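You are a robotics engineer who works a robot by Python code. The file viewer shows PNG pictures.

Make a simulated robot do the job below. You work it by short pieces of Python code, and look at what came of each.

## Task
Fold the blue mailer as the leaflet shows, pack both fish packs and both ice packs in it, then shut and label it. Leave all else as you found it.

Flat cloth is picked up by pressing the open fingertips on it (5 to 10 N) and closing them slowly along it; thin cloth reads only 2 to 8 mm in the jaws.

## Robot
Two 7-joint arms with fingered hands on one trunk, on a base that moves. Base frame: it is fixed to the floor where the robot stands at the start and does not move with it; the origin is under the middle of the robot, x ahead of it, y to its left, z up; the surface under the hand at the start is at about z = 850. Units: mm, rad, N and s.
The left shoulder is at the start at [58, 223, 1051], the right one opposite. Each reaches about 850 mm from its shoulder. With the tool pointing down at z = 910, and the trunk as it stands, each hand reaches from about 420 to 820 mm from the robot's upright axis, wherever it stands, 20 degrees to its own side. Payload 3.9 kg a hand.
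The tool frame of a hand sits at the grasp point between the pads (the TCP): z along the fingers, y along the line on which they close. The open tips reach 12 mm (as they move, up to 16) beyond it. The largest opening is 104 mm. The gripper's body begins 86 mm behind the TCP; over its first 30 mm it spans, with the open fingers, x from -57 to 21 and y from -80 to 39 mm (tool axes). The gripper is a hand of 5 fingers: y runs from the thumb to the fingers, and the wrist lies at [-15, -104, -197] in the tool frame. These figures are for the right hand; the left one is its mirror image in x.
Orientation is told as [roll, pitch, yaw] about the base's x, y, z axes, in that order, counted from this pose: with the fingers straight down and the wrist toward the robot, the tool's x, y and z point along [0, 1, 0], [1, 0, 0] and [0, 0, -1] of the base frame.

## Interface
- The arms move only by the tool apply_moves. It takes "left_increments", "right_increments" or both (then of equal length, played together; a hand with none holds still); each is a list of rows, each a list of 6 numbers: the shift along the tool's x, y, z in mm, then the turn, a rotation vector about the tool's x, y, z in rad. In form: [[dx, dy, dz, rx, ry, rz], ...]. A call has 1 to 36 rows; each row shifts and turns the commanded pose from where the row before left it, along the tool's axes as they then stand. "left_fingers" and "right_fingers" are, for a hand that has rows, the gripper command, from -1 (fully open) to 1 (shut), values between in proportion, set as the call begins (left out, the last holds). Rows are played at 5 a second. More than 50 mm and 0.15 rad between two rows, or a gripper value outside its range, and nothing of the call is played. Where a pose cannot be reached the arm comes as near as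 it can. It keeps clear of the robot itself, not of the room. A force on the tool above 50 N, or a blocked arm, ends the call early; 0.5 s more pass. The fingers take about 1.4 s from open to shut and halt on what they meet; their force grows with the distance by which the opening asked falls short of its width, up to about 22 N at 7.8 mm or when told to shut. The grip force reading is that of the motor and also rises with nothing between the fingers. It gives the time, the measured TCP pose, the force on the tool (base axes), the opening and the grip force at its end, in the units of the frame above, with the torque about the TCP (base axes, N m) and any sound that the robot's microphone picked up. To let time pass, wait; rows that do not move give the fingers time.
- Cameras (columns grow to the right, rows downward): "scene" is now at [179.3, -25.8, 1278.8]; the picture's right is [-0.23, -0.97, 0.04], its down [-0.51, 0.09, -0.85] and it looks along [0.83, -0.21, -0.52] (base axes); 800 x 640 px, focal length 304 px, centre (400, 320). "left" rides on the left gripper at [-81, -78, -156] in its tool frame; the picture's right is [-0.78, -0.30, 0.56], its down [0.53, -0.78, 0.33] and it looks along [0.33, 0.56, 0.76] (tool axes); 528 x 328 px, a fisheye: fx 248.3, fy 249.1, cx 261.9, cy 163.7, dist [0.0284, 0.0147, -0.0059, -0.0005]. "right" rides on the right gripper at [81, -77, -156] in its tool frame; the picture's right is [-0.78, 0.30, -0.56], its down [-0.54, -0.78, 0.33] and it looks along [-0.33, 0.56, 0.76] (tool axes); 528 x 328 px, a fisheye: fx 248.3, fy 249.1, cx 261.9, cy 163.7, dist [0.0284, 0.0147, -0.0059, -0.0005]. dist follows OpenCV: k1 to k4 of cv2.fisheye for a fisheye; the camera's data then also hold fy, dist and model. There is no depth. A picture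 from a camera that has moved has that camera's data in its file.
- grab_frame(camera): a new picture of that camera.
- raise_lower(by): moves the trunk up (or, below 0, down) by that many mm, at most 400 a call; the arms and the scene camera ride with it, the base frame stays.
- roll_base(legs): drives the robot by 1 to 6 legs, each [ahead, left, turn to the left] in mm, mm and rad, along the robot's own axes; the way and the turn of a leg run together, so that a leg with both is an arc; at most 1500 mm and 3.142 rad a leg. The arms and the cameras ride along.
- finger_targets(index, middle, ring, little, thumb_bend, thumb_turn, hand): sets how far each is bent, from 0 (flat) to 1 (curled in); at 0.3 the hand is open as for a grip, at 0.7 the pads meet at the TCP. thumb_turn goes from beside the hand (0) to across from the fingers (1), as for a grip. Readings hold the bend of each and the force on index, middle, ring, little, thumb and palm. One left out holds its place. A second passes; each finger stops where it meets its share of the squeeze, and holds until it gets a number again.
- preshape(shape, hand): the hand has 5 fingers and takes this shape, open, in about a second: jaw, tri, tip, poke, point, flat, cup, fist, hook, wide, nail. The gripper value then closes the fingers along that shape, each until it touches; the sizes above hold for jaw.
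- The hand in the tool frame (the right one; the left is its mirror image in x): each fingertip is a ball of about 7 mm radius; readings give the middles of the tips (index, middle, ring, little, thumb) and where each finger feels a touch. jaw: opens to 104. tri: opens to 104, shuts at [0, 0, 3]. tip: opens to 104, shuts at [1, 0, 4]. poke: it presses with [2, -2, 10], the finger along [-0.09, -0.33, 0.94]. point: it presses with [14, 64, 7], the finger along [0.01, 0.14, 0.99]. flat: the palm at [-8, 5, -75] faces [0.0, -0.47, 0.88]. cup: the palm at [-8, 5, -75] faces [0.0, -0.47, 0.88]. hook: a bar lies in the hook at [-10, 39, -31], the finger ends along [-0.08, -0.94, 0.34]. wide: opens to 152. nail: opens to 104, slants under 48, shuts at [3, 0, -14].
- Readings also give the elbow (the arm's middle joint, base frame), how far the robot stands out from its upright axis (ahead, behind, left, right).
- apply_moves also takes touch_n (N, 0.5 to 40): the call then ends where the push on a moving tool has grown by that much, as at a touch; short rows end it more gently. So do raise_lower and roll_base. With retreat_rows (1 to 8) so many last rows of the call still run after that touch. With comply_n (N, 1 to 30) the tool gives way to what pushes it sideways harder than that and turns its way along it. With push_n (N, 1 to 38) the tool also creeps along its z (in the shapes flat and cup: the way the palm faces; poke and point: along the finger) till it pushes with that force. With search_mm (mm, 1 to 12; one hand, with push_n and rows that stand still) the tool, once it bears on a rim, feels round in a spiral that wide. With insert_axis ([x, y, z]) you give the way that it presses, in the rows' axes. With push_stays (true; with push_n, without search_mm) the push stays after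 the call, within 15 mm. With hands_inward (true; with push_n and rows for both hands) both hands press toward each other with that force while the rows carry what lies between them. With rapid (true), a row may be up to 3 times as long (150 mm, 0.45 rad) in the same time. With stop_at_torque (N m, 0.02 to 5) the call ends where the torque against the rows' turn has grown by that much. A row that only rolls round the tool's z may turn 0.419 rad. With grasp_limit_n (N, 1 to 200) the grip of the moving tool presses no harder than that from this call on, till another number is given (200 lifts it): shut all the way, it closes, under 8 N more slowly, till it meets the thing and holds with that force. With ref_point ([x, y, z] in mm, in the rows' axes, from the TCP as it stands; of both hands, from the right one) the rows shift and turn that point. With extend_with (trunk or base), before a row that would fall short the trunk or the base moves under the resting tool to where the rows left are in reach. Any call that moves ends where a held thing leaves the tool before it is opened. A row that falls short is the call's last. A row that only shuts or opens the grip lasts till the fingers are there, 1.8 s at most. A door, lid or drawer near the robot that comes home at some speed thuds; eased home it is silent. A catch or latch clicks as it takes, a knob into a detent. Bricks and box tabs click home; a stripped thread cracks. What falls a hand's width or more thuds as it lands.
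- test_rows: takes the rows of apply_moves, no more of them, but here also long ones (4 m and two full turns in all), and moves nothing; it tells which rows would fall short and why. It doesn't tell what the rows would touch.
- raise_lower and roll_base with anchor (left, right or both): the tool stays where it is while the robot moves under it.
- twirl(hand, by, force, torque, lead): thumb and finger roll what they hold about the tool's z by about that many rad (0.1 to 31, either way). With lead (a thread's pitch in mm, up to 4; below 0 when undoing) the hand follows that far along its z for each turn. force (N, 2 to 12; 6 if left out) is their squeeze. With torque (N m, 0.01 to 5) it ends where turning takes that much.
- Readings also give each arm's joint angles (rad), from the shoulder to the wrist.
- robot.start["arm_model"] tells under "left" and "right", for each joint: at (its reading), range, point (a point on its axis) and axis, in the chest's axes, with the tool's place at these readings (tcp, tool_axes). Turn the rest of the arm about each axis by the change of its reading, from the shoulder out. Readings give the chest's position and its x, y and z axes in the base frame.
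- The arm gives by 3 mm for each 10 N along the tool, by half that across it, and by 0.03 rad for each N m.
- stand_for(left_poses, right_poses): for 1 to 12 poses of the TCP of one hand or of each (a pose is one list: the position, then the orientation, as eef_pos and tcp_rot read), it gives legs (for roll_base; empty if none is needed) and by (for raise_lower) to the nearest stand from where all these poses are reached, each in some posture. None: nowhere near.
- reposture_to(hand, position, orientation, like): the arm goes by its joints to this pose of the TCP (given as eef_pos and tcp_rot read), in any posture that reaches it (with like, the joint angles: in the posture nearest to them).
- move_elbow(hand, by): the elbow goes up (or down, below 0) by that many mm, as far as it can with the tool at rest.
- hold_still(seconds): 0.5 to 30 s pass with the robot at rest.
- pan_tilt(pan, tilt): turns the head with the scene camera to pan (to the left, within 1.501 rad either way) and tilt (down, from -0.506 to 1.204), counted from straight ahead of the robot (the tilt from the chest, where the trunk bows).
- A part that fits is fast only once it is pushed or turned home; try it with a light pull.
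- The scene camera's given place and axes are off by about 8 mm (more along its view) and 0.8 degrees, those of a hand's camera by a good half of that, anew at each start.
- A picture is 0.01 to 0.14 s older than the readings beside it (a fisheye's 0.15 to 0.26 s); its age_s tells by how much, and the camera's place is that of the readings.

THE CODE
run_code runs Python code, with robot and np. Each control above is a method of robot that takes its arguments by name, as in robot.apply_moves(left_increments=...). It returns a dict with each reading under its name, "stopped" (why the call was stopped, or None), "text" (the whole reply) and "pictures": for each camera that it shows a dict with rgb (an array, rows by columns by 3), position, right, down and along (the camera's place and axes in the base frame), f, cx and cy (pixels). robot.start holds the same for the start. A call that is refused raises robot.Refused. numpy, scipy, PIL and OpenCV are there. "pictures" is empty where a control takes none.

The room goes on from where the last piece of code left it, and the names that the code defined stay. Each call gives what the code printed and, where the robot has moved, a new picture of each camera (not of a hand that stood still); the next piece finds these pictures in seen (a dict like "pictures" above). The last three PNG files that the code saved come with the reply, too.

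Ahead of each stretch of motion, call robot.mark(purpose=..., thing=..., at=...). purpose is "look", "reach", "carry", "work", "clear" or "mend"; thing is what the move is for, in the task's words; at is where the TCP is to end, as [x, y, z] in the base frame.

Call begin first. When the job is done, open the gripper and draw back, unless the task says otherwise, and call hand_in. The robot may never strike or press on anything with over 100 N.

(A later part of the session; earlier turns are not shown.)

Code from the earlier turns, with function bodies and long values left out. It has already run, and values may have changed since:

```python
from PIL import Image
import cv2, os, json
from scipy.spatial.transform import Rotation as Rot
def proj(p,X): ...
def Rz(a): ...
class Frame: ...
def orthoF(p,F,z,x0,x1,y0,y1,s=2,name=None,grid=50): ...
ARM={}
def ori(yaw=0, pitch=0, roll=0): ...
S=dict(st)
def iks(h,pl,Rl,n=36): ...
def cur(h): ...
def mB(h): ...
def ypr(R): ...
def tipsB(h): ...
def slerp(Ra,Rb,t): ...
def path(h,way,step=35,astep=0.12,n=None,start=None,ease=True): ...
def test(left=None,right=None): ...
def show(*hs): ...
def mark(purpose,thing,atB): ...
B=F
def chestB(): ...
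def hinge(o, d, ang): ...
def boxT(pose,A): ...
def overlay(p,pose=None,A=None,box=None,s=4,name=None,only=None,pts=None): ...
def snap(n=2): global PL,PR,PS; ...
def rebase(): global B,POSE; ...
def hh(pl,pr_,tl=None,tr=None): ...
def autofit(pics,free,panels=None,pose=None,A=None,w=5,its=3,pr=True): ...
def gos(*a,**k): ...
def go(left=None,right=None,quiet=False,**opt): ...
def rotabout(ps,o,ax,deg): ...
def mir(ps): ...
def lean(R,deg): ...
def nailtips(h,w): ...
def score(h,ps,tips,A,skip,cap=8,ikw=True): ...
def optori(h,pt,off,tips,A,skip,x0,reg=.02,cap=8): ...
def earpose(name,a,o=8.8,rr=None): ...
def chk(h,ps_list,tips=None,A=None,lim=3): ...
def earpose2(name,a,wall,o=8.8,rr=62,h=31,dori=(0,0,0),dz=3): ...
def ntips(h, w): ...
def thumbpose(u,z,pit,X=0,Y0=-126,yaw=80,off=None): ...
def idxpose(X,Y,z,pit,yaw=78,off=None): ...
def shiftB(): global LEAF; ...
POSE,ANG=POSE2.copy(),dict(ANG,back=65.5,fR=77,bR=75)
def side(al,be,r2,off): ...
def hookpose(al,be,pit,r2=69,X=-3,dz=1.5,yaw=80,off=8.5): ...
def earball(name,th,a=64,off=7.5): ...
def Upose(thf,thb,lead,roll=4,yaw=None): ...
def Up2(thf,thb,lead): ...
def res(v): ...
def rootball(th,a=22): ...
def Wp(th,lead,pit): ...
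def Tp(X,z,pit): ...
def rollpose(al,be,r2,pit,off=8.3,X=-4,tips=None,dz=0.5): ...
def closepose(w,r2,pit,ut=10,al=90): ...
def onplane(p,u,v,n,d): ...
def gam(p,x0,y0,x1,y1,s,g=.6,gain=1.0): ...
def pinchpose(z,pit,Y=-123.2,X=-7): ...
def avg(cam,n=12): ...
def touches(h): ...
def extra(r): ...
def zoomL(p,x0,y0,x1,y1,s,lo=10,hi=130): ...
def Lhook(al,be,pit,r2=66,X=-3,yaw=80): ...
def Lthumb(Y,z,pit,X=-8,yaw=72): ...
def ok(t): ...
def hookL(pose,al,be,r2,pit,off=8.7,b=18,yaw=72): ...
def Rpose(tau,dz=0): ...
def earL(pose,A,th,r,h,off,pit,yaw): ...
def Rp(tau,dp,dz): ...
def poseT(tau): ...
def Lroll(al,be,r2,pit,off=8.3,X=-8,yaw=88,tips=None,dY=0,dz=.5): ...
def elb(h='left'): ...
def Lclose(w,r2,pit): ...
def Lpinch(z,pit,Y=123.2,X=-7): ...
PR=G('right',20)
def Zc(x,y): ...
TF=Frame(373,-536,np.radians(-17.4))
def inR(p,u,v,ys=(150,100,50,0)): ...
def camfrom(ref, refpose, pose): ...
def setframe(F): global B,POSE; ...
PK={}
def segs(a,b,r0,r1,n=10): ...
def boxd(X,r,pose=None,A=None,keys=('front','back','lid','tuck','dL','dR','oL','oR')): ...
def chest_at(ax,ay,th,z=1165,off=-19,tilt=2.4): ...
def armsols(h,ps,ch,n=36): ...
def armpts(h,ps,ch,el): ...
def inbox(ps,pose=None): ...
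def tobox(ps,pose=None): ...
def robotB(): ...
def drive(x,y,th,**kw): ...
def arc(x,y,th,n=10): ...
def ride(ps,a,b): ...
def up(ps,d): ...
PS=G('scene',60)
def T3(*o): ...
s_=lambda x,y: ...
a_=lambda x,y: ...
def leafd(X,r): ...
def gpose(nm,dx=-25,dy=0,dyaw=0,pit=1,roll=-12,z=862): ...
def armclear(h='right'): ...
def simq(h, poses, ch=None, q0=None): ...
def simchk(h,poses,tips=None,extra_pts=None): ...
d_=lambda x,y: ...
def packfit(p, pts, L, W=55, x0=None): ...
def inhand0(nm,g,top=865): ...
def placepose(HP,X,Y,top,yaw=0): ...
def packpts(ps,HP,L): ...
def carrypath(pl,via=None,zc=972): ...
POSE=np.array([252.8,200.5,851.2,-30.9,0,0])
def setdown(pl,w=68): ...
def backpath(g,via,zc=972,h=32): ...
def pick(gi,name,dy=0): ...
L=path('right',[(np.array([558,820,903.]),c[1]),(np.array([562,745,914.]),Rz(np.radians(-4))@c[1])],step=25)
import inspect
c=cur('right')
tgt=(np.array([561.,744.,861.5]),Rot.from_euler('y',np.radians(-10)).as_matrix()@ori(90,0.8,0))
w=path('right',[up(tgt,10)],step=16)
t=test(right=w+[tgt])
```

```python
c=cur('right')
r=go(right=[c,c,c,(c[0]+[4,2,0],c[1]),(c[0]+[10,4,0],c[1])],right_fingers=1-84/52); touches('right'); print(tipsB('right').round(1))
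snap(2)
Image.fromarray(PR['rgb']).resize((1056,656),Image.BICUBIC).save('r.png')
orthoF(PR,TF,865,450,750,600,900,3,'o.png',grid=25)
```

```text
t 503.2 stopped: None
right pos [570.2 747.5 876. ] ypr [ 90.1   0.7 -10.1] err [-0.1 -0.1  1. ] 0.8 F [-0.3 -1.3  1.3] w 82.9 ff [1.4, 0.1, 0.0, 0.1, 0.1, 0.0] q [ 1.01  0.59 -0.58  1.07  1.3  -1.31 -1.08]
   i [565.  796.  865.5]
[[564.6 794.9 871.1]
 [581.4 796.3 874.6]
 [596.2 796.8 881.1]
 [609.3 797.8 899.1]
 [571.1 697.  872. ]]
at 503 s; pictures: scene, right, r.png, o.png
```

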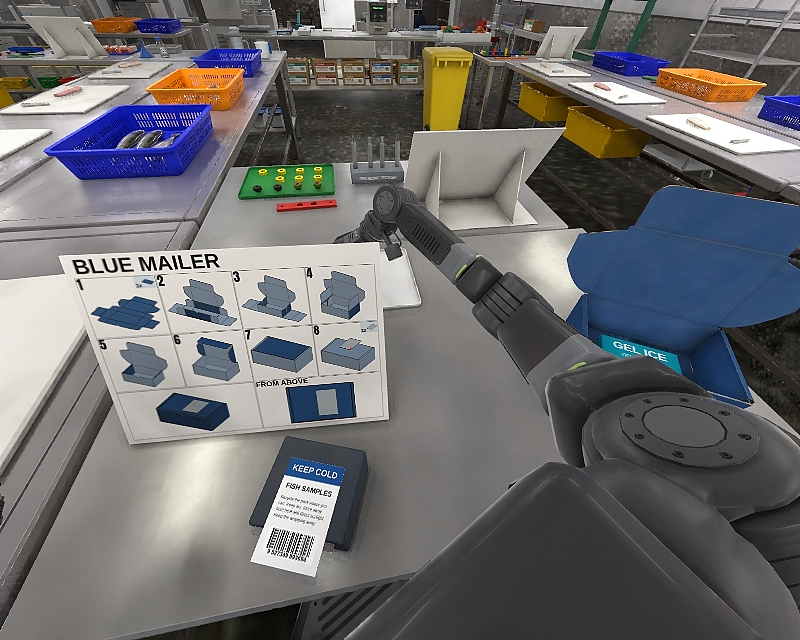

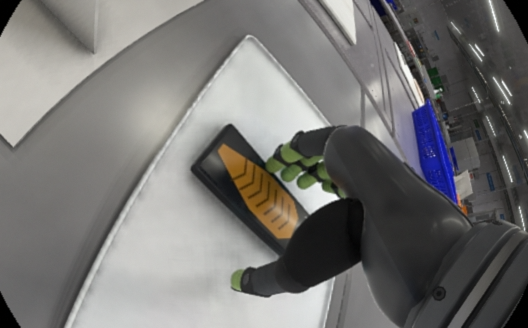

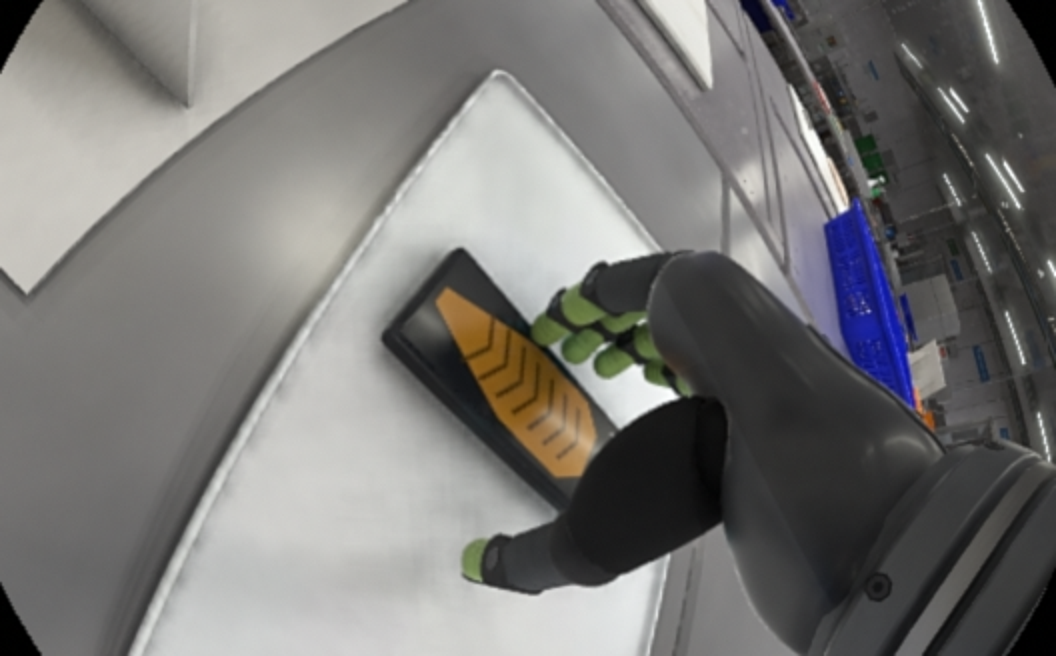

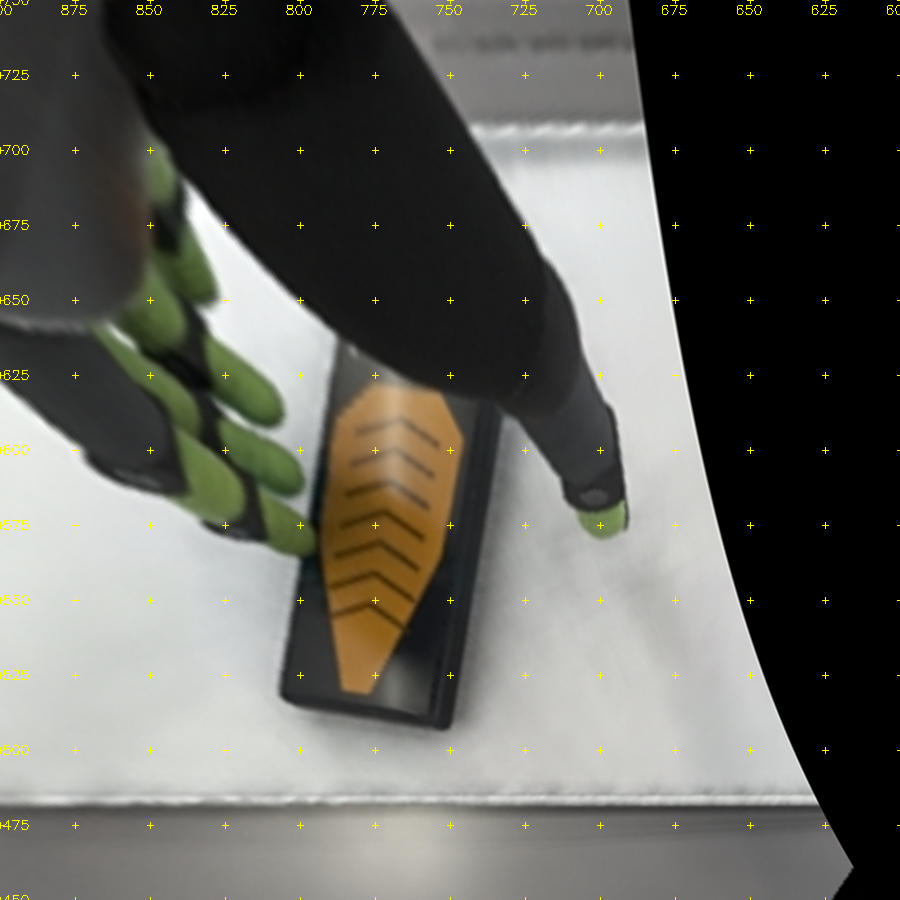

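```python
PK['black']=np.array([597.2,767.3,-9.3,168.])
gi=gpose('black',dx=-10,roll=-8,pit=0.5,z=859)
print(gi[0],ypr(gi[1]))
c=cur('right')
w=path('right',[up(c,5),up(gi,17),up(gi,10)],step=14)
t=test(right=w+[gi,up(gi,-4)]); assert ok(t)
mark('mend','black fish pack',gi[0])
r=gos(right=w,quiet=True)
r=go(right=[up(gi,6),up(gi,3),gi,up(gi,-3),up(gi,-5)],touch_n=3.5,right_fingers=1-78/52 if False else 1-80/52); touches('right'); print(tipsB('right').round(1))
snap(2)
orthoF(PR,TF,865,450,750,600,900,3,'o.png',grid=25)
```

```text
[589.85 768.48 862.39] [80.77  0.5  -8.  ]
every row is in reach
right fingertips at the last pose, as now bent (base frame): [[1182.0, 67.0, 853.0], [1198.0, 60.0, 856.0], [1211.0, 53.0, 862.0], [1224.0, 48.0, 879.0], [1144.0, -24.0, 855.0]]
t 505.7 stopped: stopped in row 4 (right hand): the force on the tool changed by as much as was asked; the commanded pose now lies on the row's line, as far along as the tool got
right pos [591.5 769.5 866.2] ypr [81.3 -0.  -7.8] err [ 1.5  0.7 -0.3] 0.0 F [ 0.6 -0.2  1.9] w 78.9 ff [0.9, 0.0, 0.0, 0.0, 0.0, 0.0] q [ 1.07  0.51 -0.6   0.94  1.21 -1.25 -0.95]
   i [590.3 822.  854.4]
[[593.2 817.5 861.7]
 [609.5 813.9 863.4]
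 [625.7 813.4 869.8]
 [637.  811.3 886.8]
 [584.9 722.  863.6]]
at 506 s; pictures: scene, right, o.png
```

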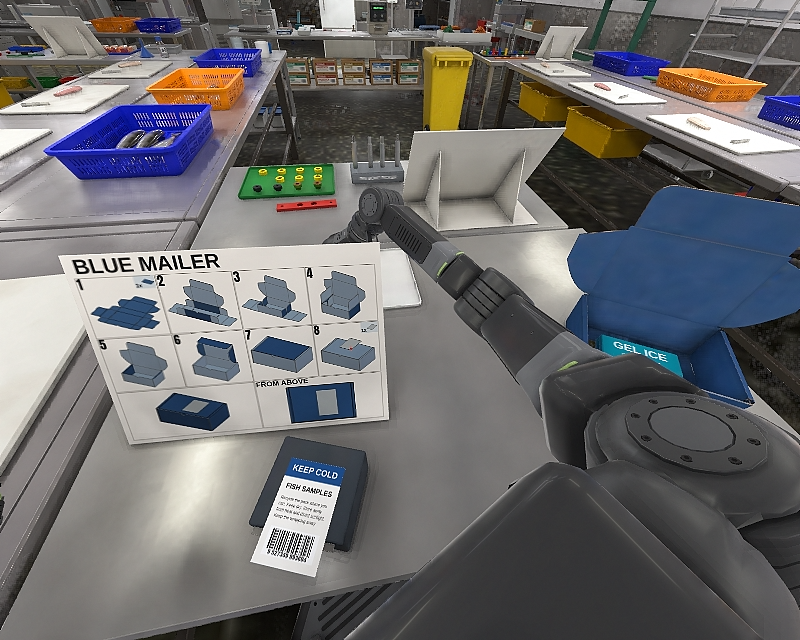

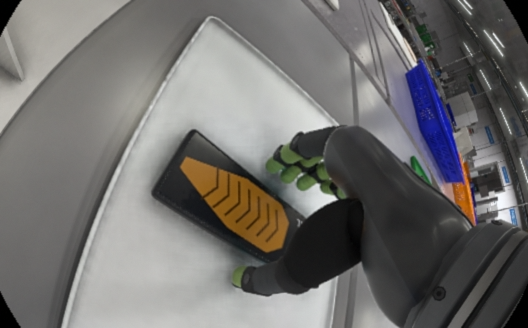

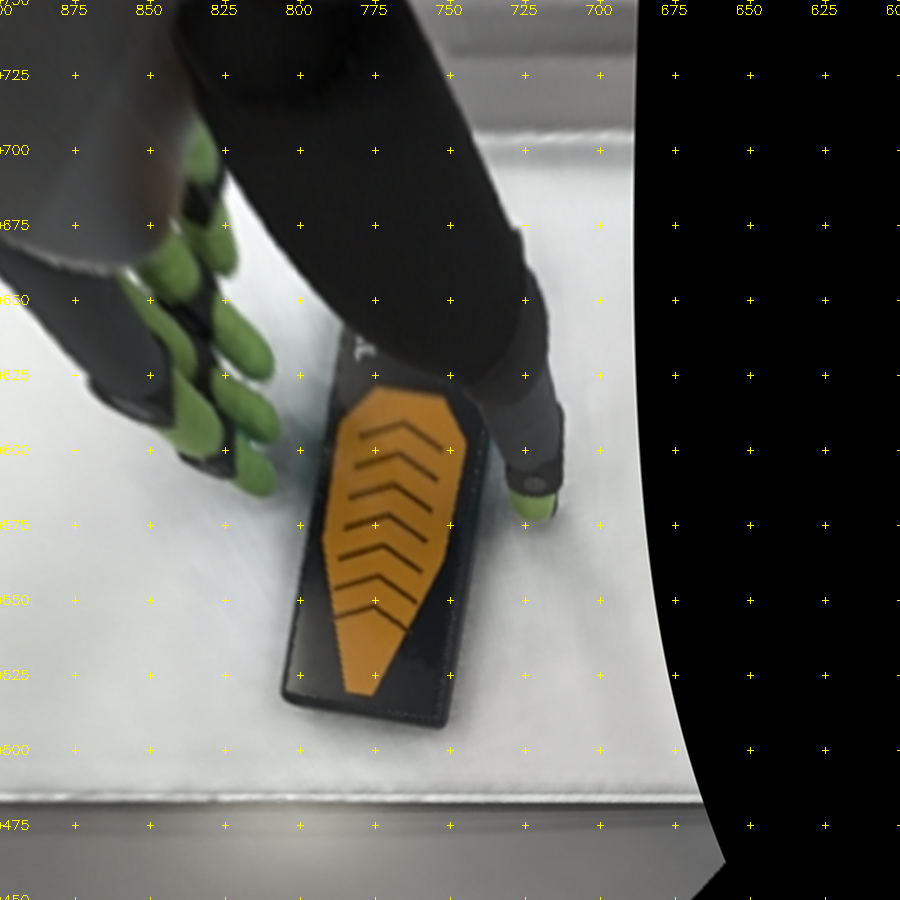

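```python
c=cur('right'); R2=gpose('black',dx=-10,roll=-8,pit=1.2,z=859)[1]
g2=(np.array([c[0][0],c[0][1]-1.0,min(c[0][2],mB('right')[0][2])+.2]),R2)
mark('carry','black fish pack',inbox((np.array([0,0,902.]),np.eye(3)))[0])
r=go(right=[g2]*4+[up(g2,1.0)]*3,right_fingers=1,grasp_limit_n=18); touches('right'); print(tipsB('right').round(1))
if S['right_finger forces'][4]>6:
    r=go(right=[up(g2,5),up(g2,15),up(g2,30)]); touches('right')
snap(2)
Image.fromarray(PR['rgb']).resize((1056,656),Image.BICUBIC).save('r.png')
orthoF(PR,TF,894,450,750,600,900,3,'o.png',grid=25)
```

```text
t 507.7 stopped: None
right pos [589.  768.4 867.7] ypr [80.7  0.9 -7.7] err [-1.   0.6  0.3] 0.5 F [-0.1 -0.   0.2] w 48.6 ff [9.7, 5.9, 2.5, 0.0, 17.3, 0.1] q [ 1.05  0.52 -0.59  0.97  1.22 -1.24 -0.94]
   i [589.2 798.  863.1]   m [604.7 794.2 865.4]   r [621.  791.3 867. ]   T [584.1 740.8 864.7]
[[588.8 801.4 863. ]
 [605.6 800.5 865.3]
 [621.1 792.5 871.4]
 [632.8 790.9 885.7]
 [583.6 736.8 865. ]]
t 508.7 stopped: None
right pos [590.  768.2 897.7] ypr [80.7  0.9 -7.7] err [0.  0.4 1.3] 0.5 F [-0.2 -0.7 -0.3] w 47.8 ff [9.8, 5.8, 1.7, 0.0, 16.5, 0.0] q [ 1.09  0.53 -0.59  1.    1.22 -1.29 -0.9 ]
   i [588.7 796.2 892.8]   m [605.2 793.3 895.7]   r [623.2 790.9 895.9]   T [585.9 740.6 894.7]
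at 509 s; pictures: scene, right, r.png, o.png
```

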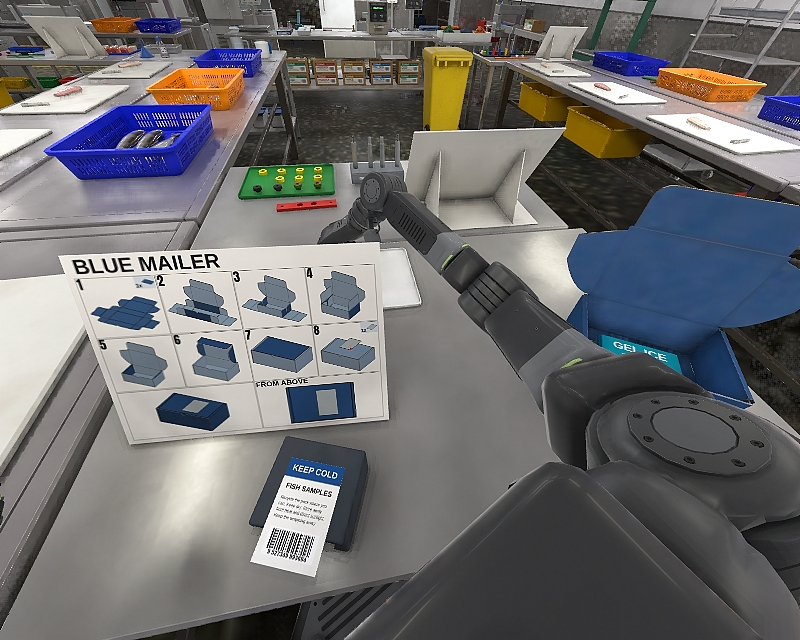

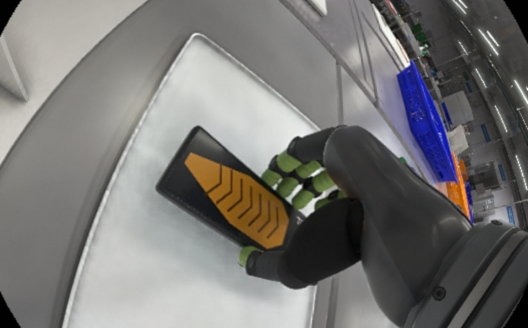

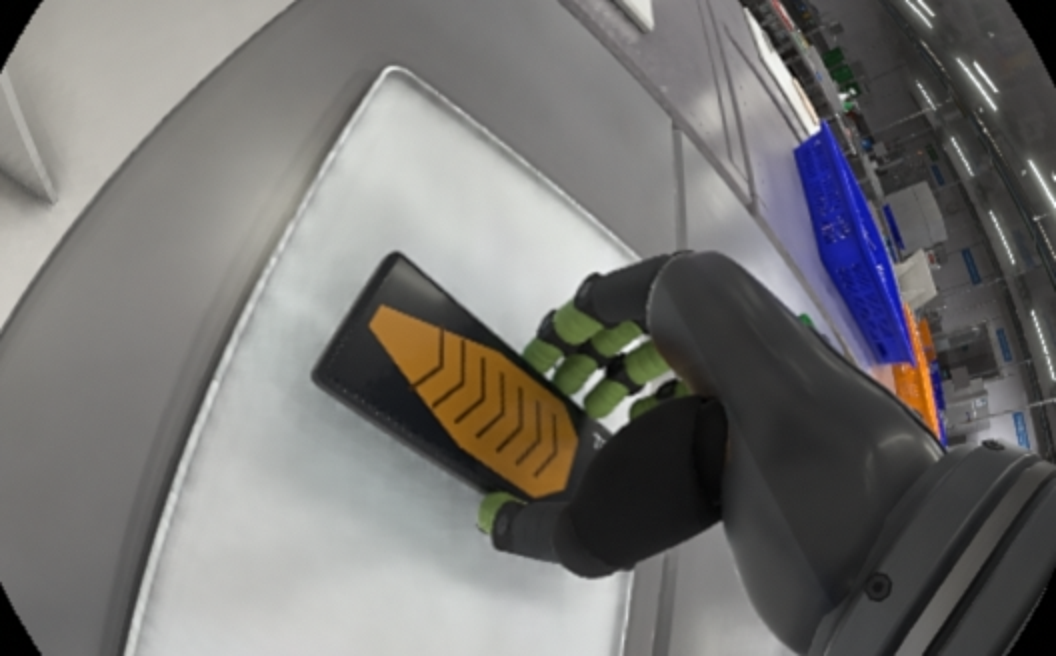

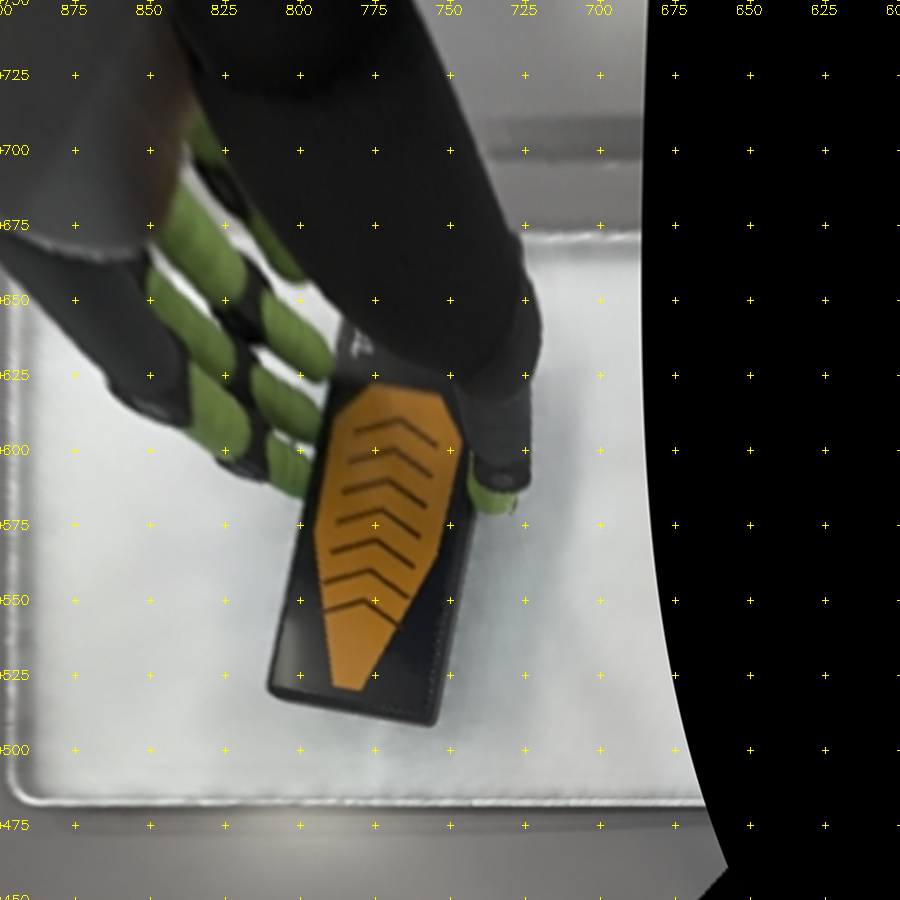

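```python
PK['black']=np.array([597.5,769.0,-11.0,168.])
HP=inhand0('black',mB('right'),top=895.5)
pl=placepose(HP,2,0,902)
print(pl[0],ypr(pl[1]),tobox(pl)[0],ypr(tobox(pl)[1]))
c=cur('right')
via=[(np.array([570,690,935.]),slerp(c[1],inbox((np.zeros(3),Rz(np.radians(28))@tobox(pl)[1]))[1],.15))]
cp=carrypath(pl,via=via)
print(len(cp))
for p_ in cp: print(p_[0].round(0),ypr(p_[1]).round(0))
t=test(right=cp+[up(pl,20),pl])
```

```text
[258.05 205.85 904.23] [-29.25   0.86  -7.73] [  1.76   7.28 904.23] [ 1.65  0.86 -7.73]
18
[585. 748. 906.] [78.  1. -8.]
[575. 709. 926.] [72.  1. -8.]
[558. 671. 940.] [65.  1. -8.]
[535. 633. 948.] [58.  1. -8.]
[513. 596. 957.] [50.  1. -8.]
[491. 565. 963.] [43.  1. -8.]
[471. 541. 964.] [35.  1. -8.]
[451. 518. 966.] [28.  1. -8.]
[431. 495. 968.] [20.  1. -8.]
[412. 472. 969.] [12.  1. -8.]
[392. 449. 971.] [ 4.  1. -8.]
[371. 421. 972.] [-3.  1. -8.]
[350. 382. 972.] [-8.  1. -8.]
[328. 342. 972.] [-14.   1.  -8.]
[307. 303. 972.] [-19.   1.  -8.]
[285. 264. 972.] [-25.   1.  -8.]
[267. 225. 962.] [-28.   1.  -8.]
[258. 206. 954.] [-29.   1.  -8.]
every row is in reach
right fingertips at the last pose, as now bent (base frame): [[705.0, -435.0, 901.0], [693.0, -446.0, 903.0], [679.0, -454.0, 909.0], [669.0, -463.0, 923.0], [656.0, -390.0, 902.0]]
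at 509 s; pictures: scene
```

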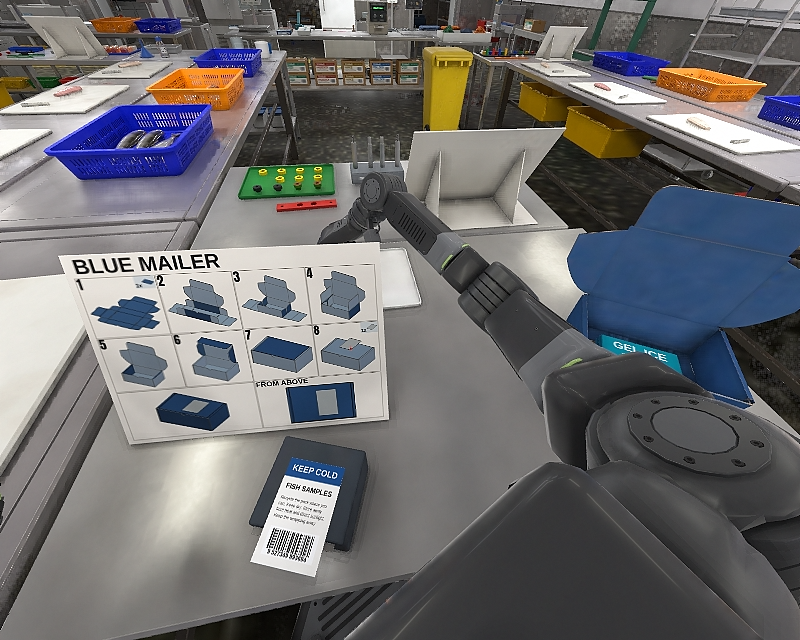

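```python
simchk('right',cp+[up(pl,20),pl])
print([int(boxd(packpts(p_,HP,168),np.full(18,7.)).min()) for p_ in cp+[up(pl,20),pl]])
```

```text
sim min: arm-leaf 92 arm-box 37 hand-leaf 51 hand-box 25 margin 15 low 864 at [ 0  3  2 19 15 19] of 20 end elbow [-69. 337. 927.]
[442, 401, 354, 301, 246, 198, 160, 125, 95, 76, 55, 40, 23, 22, 22, 22, 25, 41, 39, 39]
at 509 s; pictures: none, as the robot has not moved
```

```python
mark('carry','black fish pack',pl[0])
r=gos(right=cp); touches('right'); armclear()
snap(2)
Image.fromarray(PR['rgb']).resize((1056,656),Image.BICUBIC).save('r.png')
```

```text
t 513.7 stopped: None
right pos [259.5 207.  955.8] ypr [-29.6   0.6  -7.8] err [1.4 1.1 1.8] 0.4 F [ 0.2  0.3 -0.5] w 47.7 ff [9.8, 5.9, 2.5, 0.1, 17.1, 0.1] q [ 0.76  2.5  -1.48  2.18  0.96 -0.49  1.28]
   i [287.7 196.8 951.2]   m [279.1 182.5 953.7]   r [269.6 168.8 951.6]   T [235.7 219.6 953.1]
elbow [ -58.  290. 1349.] arm leaf 315 box 163 | hand leaf 339 box 27
at 514 s; pictures: scene, right, r.png
```

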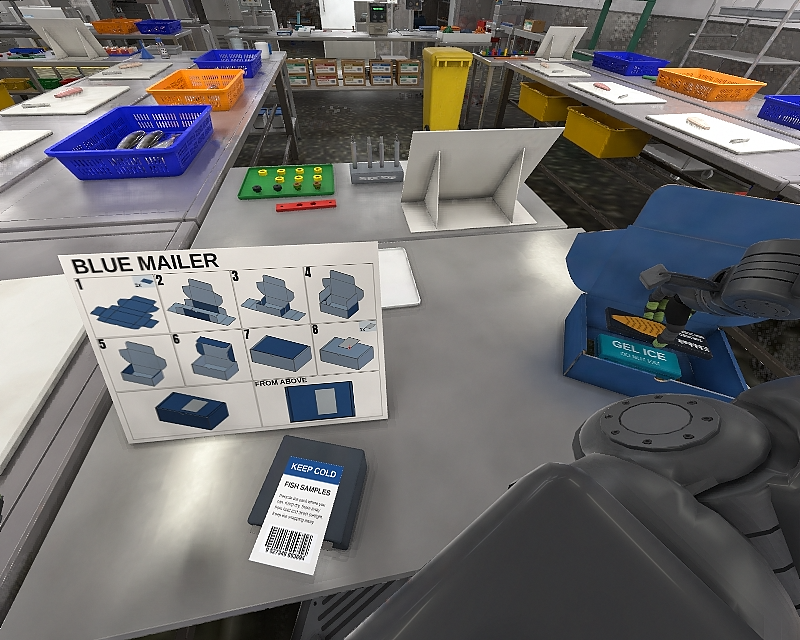

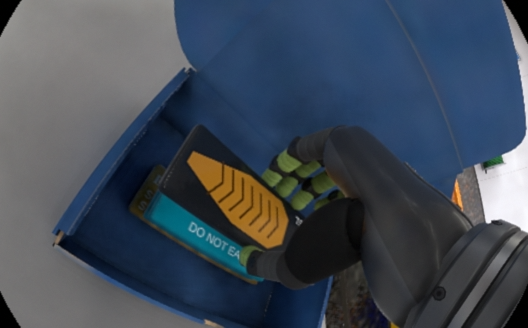

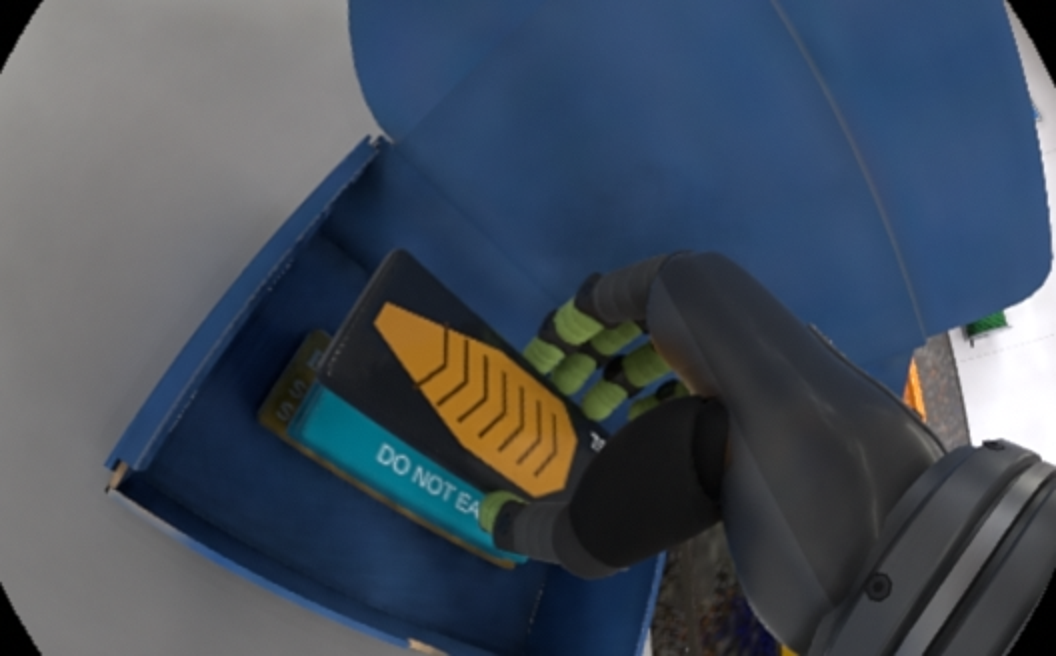

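```python
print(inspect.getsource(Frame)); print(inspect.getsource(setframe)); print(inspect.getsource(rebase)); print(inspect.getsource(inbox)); print(POSE)
```

```text
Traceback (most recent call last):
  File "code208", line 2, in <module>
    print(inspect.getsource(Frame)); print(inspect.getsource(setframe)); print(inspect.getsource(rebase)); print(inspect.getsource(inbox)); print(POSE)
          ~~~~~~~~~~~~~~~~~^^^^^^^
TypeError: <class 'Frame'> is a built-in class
at 514 s; pictures: none, as the robot has not moved
```

```python
def BF():
    o=B.w([POSE[0],POSE[1],0]); return Frame(o[0],o[1],B.yaw+np.radians(POSE[3]))
a=orthoF(PR,BF(),953.5,-100,100,-140,140,3,grid=25); b=orthoF(PR,BF(),890,-100,100,-140,140,3,grid=25)
Image.fromarray(np.vstack([a,b])).save('o.png')
```

```text
at 514 s; pictures: o.png
```

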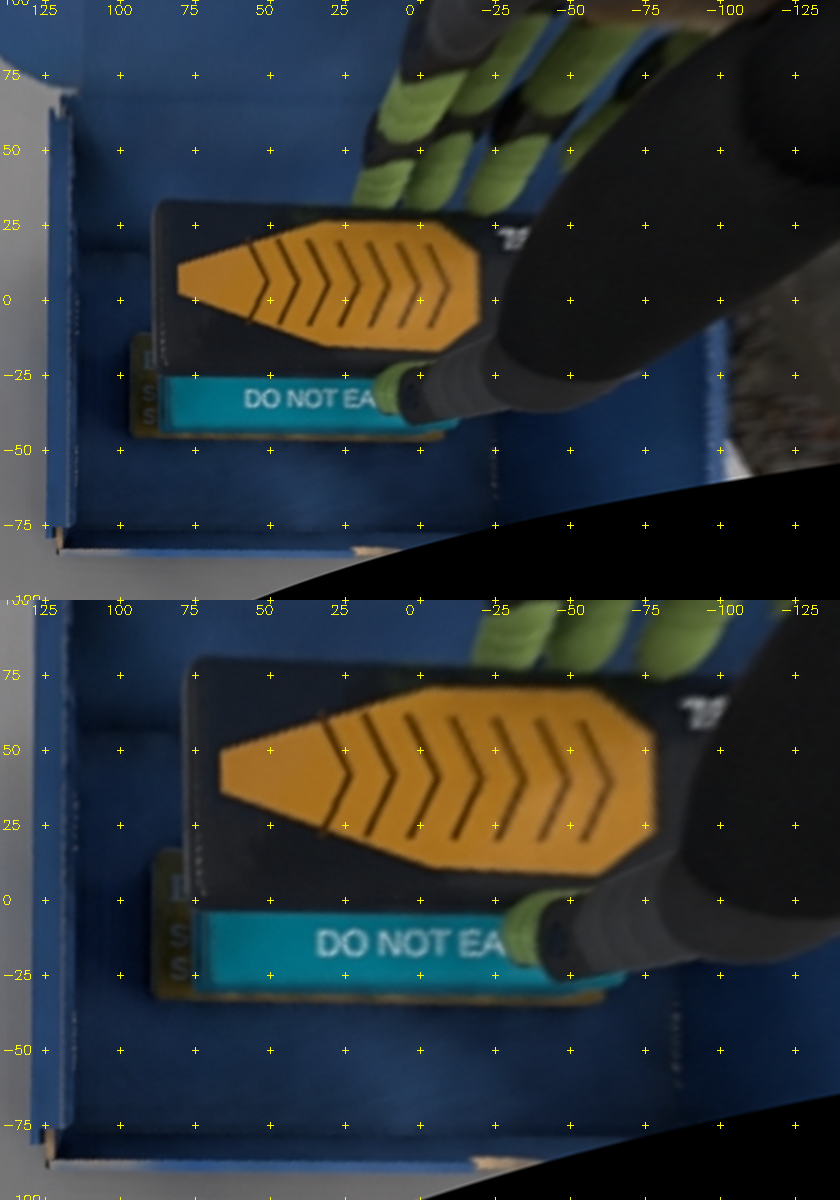

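```python
pl=placepose(HP,-2,0,902,yaw=2)
r=setdown(pl)
snap(2)
orthoF(PR,BF(),902,-100,100,-140,140,3,'o.png',grid=25)
```

```text
t 516.0 stopped: stopped in row 4 (right hand): the force on the tool changed by as much as was asked; the commanded pose now lies on the row's line, as far along as the tool got
right pos [253.1 210.4 905.8] ypr [-27.7   0.7  -8. ] err [1.5 0.7 0.6] 0.0 F [-0.6 -0.1  0.5] w 47.7 ff [9.4, 5.5, 9.5, 0.0, 17.2, 0.1] q [ 0.93  2.4  -1.66  2.17  0.71 -0.56  1.36]
   i [281.7 201.3 901.3]   m [272.7 186.8 904. ]   r [265.3 173.  903.3]   T [229.1 222.2 902.3]
at 516 s; pictures: scene, right, o.png
```

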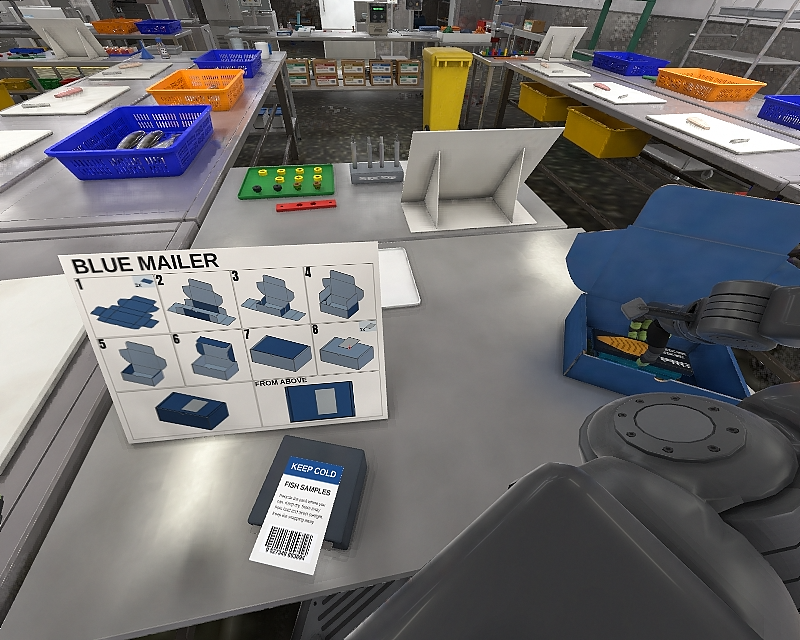

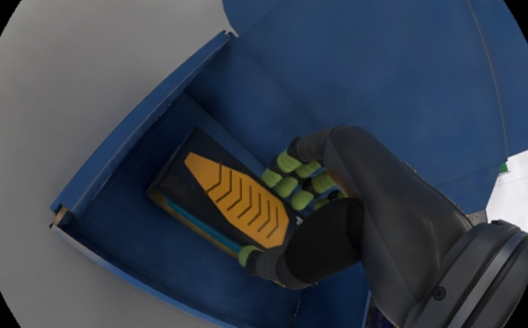

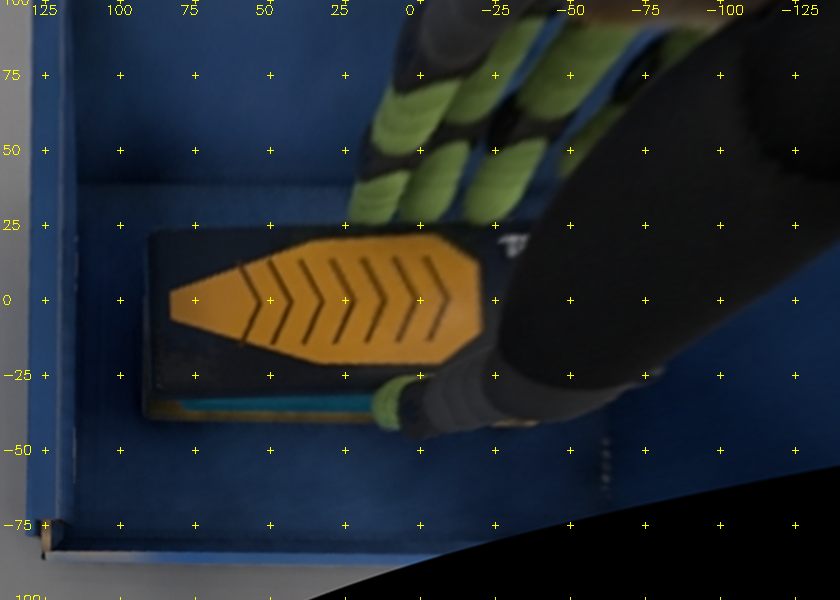

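```python
T_,poly_=boxT(POSE,ANG); print({k:np.round(poly_[k],1).tolist() for k in ('lid','tuck','dL','dR','oL','front','back')})
def planeview(p,T,a0,a1,b0,b1,s=3,grid=25,c=0):
    H=int((a1-a0)*s); W=int((b1-b0)*s); aa=a1-(np.arange(H)+.5)/s; bb=b1-(np.arange(W)+.5)/s
    X=np.stack(np.broadcast_arrays(aa[:,None],bb[None,:],c,1.),-1)@T.T; uv=proj(p,B.w(X[...,:3])).astype(np.float32)
    im=cv2.remap(np.ascontiguousarray(p['rgb']),uv[...,0]-.5,uv[...,1]-.5,cv2.INTER_CUBIC)
    for x in range(int(np.ceil(a0/grid))*grid,int(a1)+1,grid):
        r=int((a1-x)*s); cv2.putText(im,str(x),(2,r+4),0,.45,(255,255,0),1)
        for y in range(int(np.ceil(b0/grid))*grid,int(b1)+1,grid): cv2.drawMarker(im,(int((b1-y)*s),r),(255,255,0),cv2.MARKER_CROSS,7,1)
    for y in range(int(np.ceil(b0/grid))*grid,int(b1)+1,grid): cv2.putText(im,str(y),(int((b1-y)*s)-15,14),0,.45,(255,255,0),1)
    return im
print(T_['lid'].round(2))
Image.fromarray(planeview(PS,T_['lid'],-30,250,-200,210)).save('a.png')
Image.fromarray(planeview(PR,T_['lid'],-30,250,-200,210)).save('b.png')
```

```text
{'lid': [[0, -115], [156, -115], [156, 115], [0, 115]], 'tuck': [[0, -110], [64, -110], [73, -101], [73, 101], [64, 110], [0, 110]], 'dL': [[0, -2], [15, -5], [35, -18], [55, -41], [72, -69], [72, -127], [0, -150]], 'dR': [[0, 2], [15, 5], [35, 18], [55, 41], [72, 69], [72, 127], [0, 150]], 'oL': [[0, -80], [82, -80], [82, 80], [0, 80]], 'front': [[0, -123], [81, -123], [81, 123], [0, 123]], 'back': [[0, -123], [82, -123], [82, 123], [0, 123]]}
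[[  0.04   0.51  -0.86 330.36]
 [ -0.03   0.86   0.51 154.08]
 [  1.     0.     0.05 932.54]
 [  0.     0.     0.     1.  ]]
at 516 s; pictures: a.png, b.png
```

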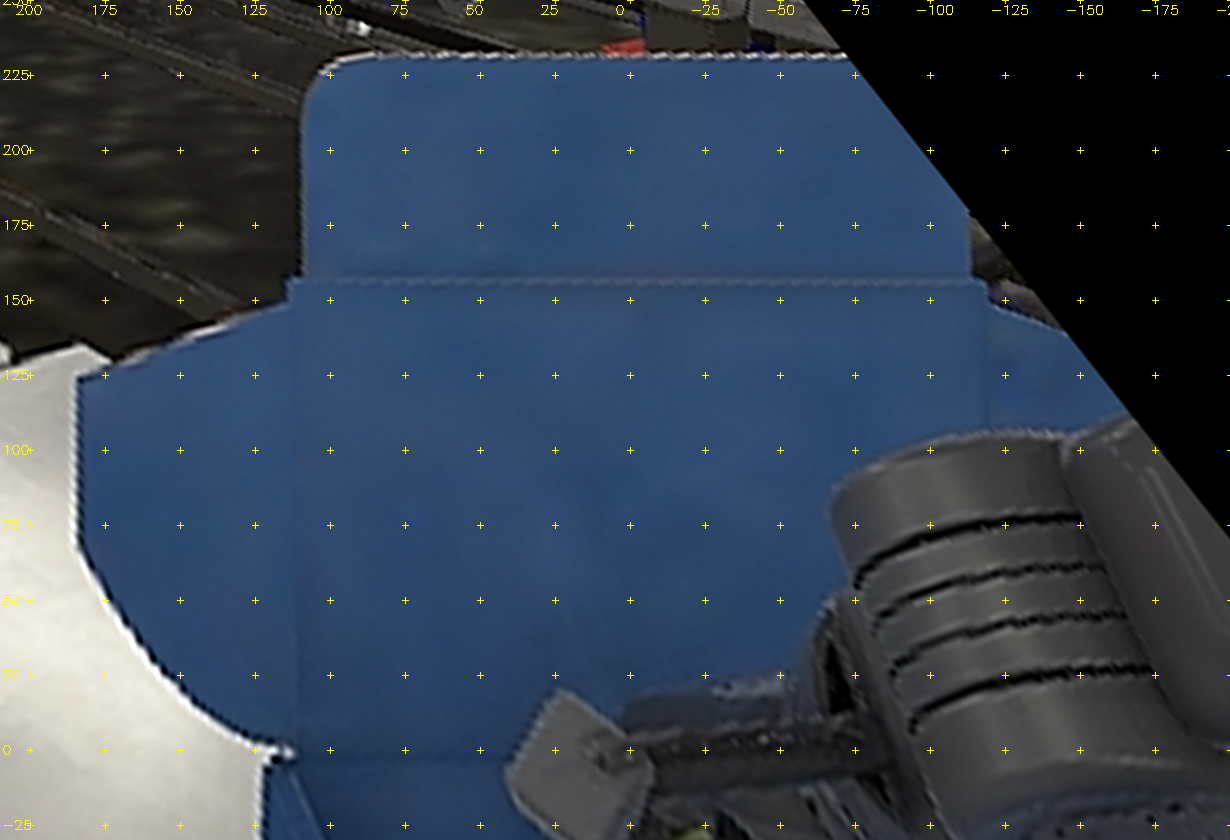

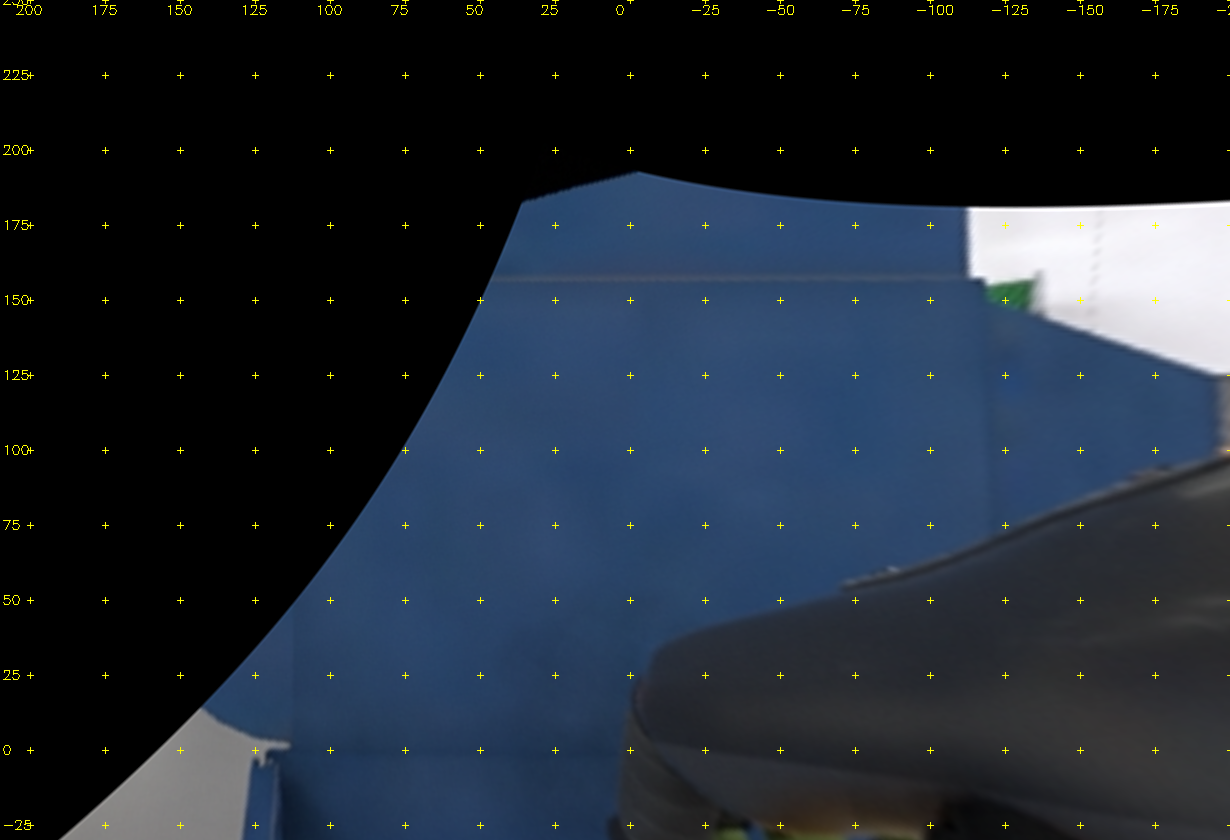

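```python
ANG['back']=82.7
p1,A1=autofit([PS,PR],['x','y','yaw','lid','tuck','dL','dR'],panels=['lid','tuck','dL','dR','oL','front'])
p2,A2=autofit([PR],['x','y','yaw','lid','dR'],panels=['lid','tuck','dL','dR','oL','front'])
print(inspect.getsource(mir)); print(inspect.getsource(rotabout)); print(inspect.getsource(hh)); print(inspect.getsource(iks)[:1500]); print(chestB()[0], {h:ARM[h]['S'] for h in ARM})
overlay(PR,p1,A1,s=2,name='a.png',only=['lid','tuck','dL','dR','oL','sL','front','back'])
overlay(PS,p1,A1,box=(540,160,800,420),s=4,name='b.png',only=['lid','tuck','dL','dR','oL','sL','front','back','oR']);
```

```text
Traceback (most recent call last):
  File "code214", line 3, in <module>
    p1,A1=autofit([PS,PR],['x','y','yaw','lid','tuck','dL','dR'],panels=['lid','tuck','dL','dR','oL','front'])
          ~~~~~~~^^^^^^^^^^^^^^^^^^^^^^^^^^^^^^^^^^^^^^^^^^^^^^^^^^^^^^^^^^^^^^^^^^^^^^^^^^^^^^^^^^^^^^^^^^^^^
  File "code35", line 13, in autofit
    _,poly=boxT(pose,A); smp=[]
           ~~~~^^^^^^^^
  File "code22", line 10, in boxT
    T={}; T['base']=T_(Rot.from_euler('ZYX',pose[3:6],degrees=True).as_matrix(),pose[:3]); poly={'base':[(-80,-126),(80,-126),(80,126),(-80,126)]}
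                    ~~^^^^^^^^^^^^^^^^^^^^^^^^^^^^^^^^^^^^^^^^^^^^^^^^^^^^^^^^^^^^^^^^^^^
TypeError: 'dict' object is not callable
at 516 s; pictures: none, as the robot has not moved
```

```python
def T_(R,p):
    M=np.eye(4); M[:3,:3]=R; M[:3,3]=p; return M
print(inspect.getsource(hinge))
p1,A1=autofit([PS,PR],['x','y','yaw','lid','tuck','dL','dR'],panels=['lid','tuck','dL','dR','oL','front'])
p2,A2=autofit([PR],['x','y','yaw','lid','dR'],panels=['lid','tuck','dL','dR','oL','front'])
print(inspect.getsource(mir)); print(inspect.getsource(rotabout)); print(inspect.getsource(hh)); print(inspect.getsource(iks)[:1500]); print(chestB()[0], {h:ARM[h]['S'] for h in ARM})
overlay(PR,p1,A1,s=2,name='a.png',only=['lid','tuck','dL','dR','oL','sL','front','back'])
overlay(PS,p1,A1,box=(540,160,800,420),s=4,name='b.png',only=['lid','tuck','dL','dR','oL','sL','front','back','oR']);
```

```text
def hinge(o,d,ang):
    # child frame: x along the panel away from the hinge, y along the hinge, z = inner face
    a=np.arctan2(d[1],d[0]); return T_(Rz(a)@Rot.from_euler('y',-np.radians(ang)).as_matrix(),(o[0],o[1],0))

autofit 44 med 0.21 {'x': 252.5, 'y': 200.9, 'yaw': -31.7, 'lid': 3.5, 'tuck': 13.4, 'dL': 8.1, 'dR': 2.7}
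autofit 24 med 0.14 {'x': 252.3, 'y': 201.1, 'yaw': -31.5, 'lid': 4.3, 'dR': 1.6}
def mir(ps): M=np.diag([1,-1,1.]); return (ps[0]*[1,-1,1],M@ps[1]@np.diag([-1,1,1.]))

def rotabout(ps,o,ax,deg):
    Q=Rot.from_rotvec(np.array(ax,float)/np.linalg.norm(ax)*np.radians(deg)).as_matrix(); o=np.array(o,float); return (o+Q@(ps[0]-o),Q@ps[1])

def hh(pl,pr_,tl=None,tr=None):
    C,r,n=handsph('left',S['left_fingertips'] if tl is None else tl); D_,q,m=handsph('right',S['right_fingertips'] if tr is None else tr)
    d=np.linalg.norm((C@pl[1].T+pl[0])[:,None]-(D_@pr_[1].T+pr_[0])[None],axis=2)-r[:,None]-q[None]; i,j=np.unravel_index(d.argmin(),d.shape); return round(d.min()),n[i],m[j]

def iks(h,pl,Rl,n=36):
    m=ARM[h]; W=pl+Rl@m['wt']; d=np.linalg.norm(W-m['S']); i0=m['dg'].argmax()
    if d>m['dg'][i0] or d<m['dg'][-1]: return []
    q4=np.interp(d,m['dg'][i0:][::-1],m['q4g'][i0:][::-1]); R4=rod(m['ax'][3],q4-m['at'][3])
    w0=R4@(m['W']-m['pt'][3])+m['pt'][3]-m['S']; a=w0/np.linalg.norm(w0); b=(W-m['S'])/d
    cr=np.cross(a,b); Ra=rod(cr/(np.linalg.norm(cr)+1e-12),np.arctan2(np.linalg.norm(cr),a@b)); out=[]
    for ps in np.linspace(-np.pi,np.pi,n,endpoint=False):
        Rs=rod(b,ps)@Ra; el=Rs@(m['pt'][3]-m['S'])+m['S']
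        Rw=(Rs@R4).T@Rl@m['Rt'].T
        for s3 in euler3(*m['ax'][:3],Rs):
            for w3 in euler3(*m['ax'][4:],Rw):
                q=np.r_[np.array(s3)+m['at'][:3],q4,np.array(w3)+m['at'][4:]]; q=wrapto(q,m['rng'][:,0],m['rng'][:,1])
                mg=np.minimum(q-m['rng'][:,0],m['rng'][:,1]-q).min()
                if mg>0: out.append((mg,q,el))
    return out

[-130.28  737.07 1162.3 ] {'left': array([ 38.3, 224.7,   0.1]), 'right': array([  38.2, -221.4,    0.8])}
at 516 s; pictures: a.png, b.png
```

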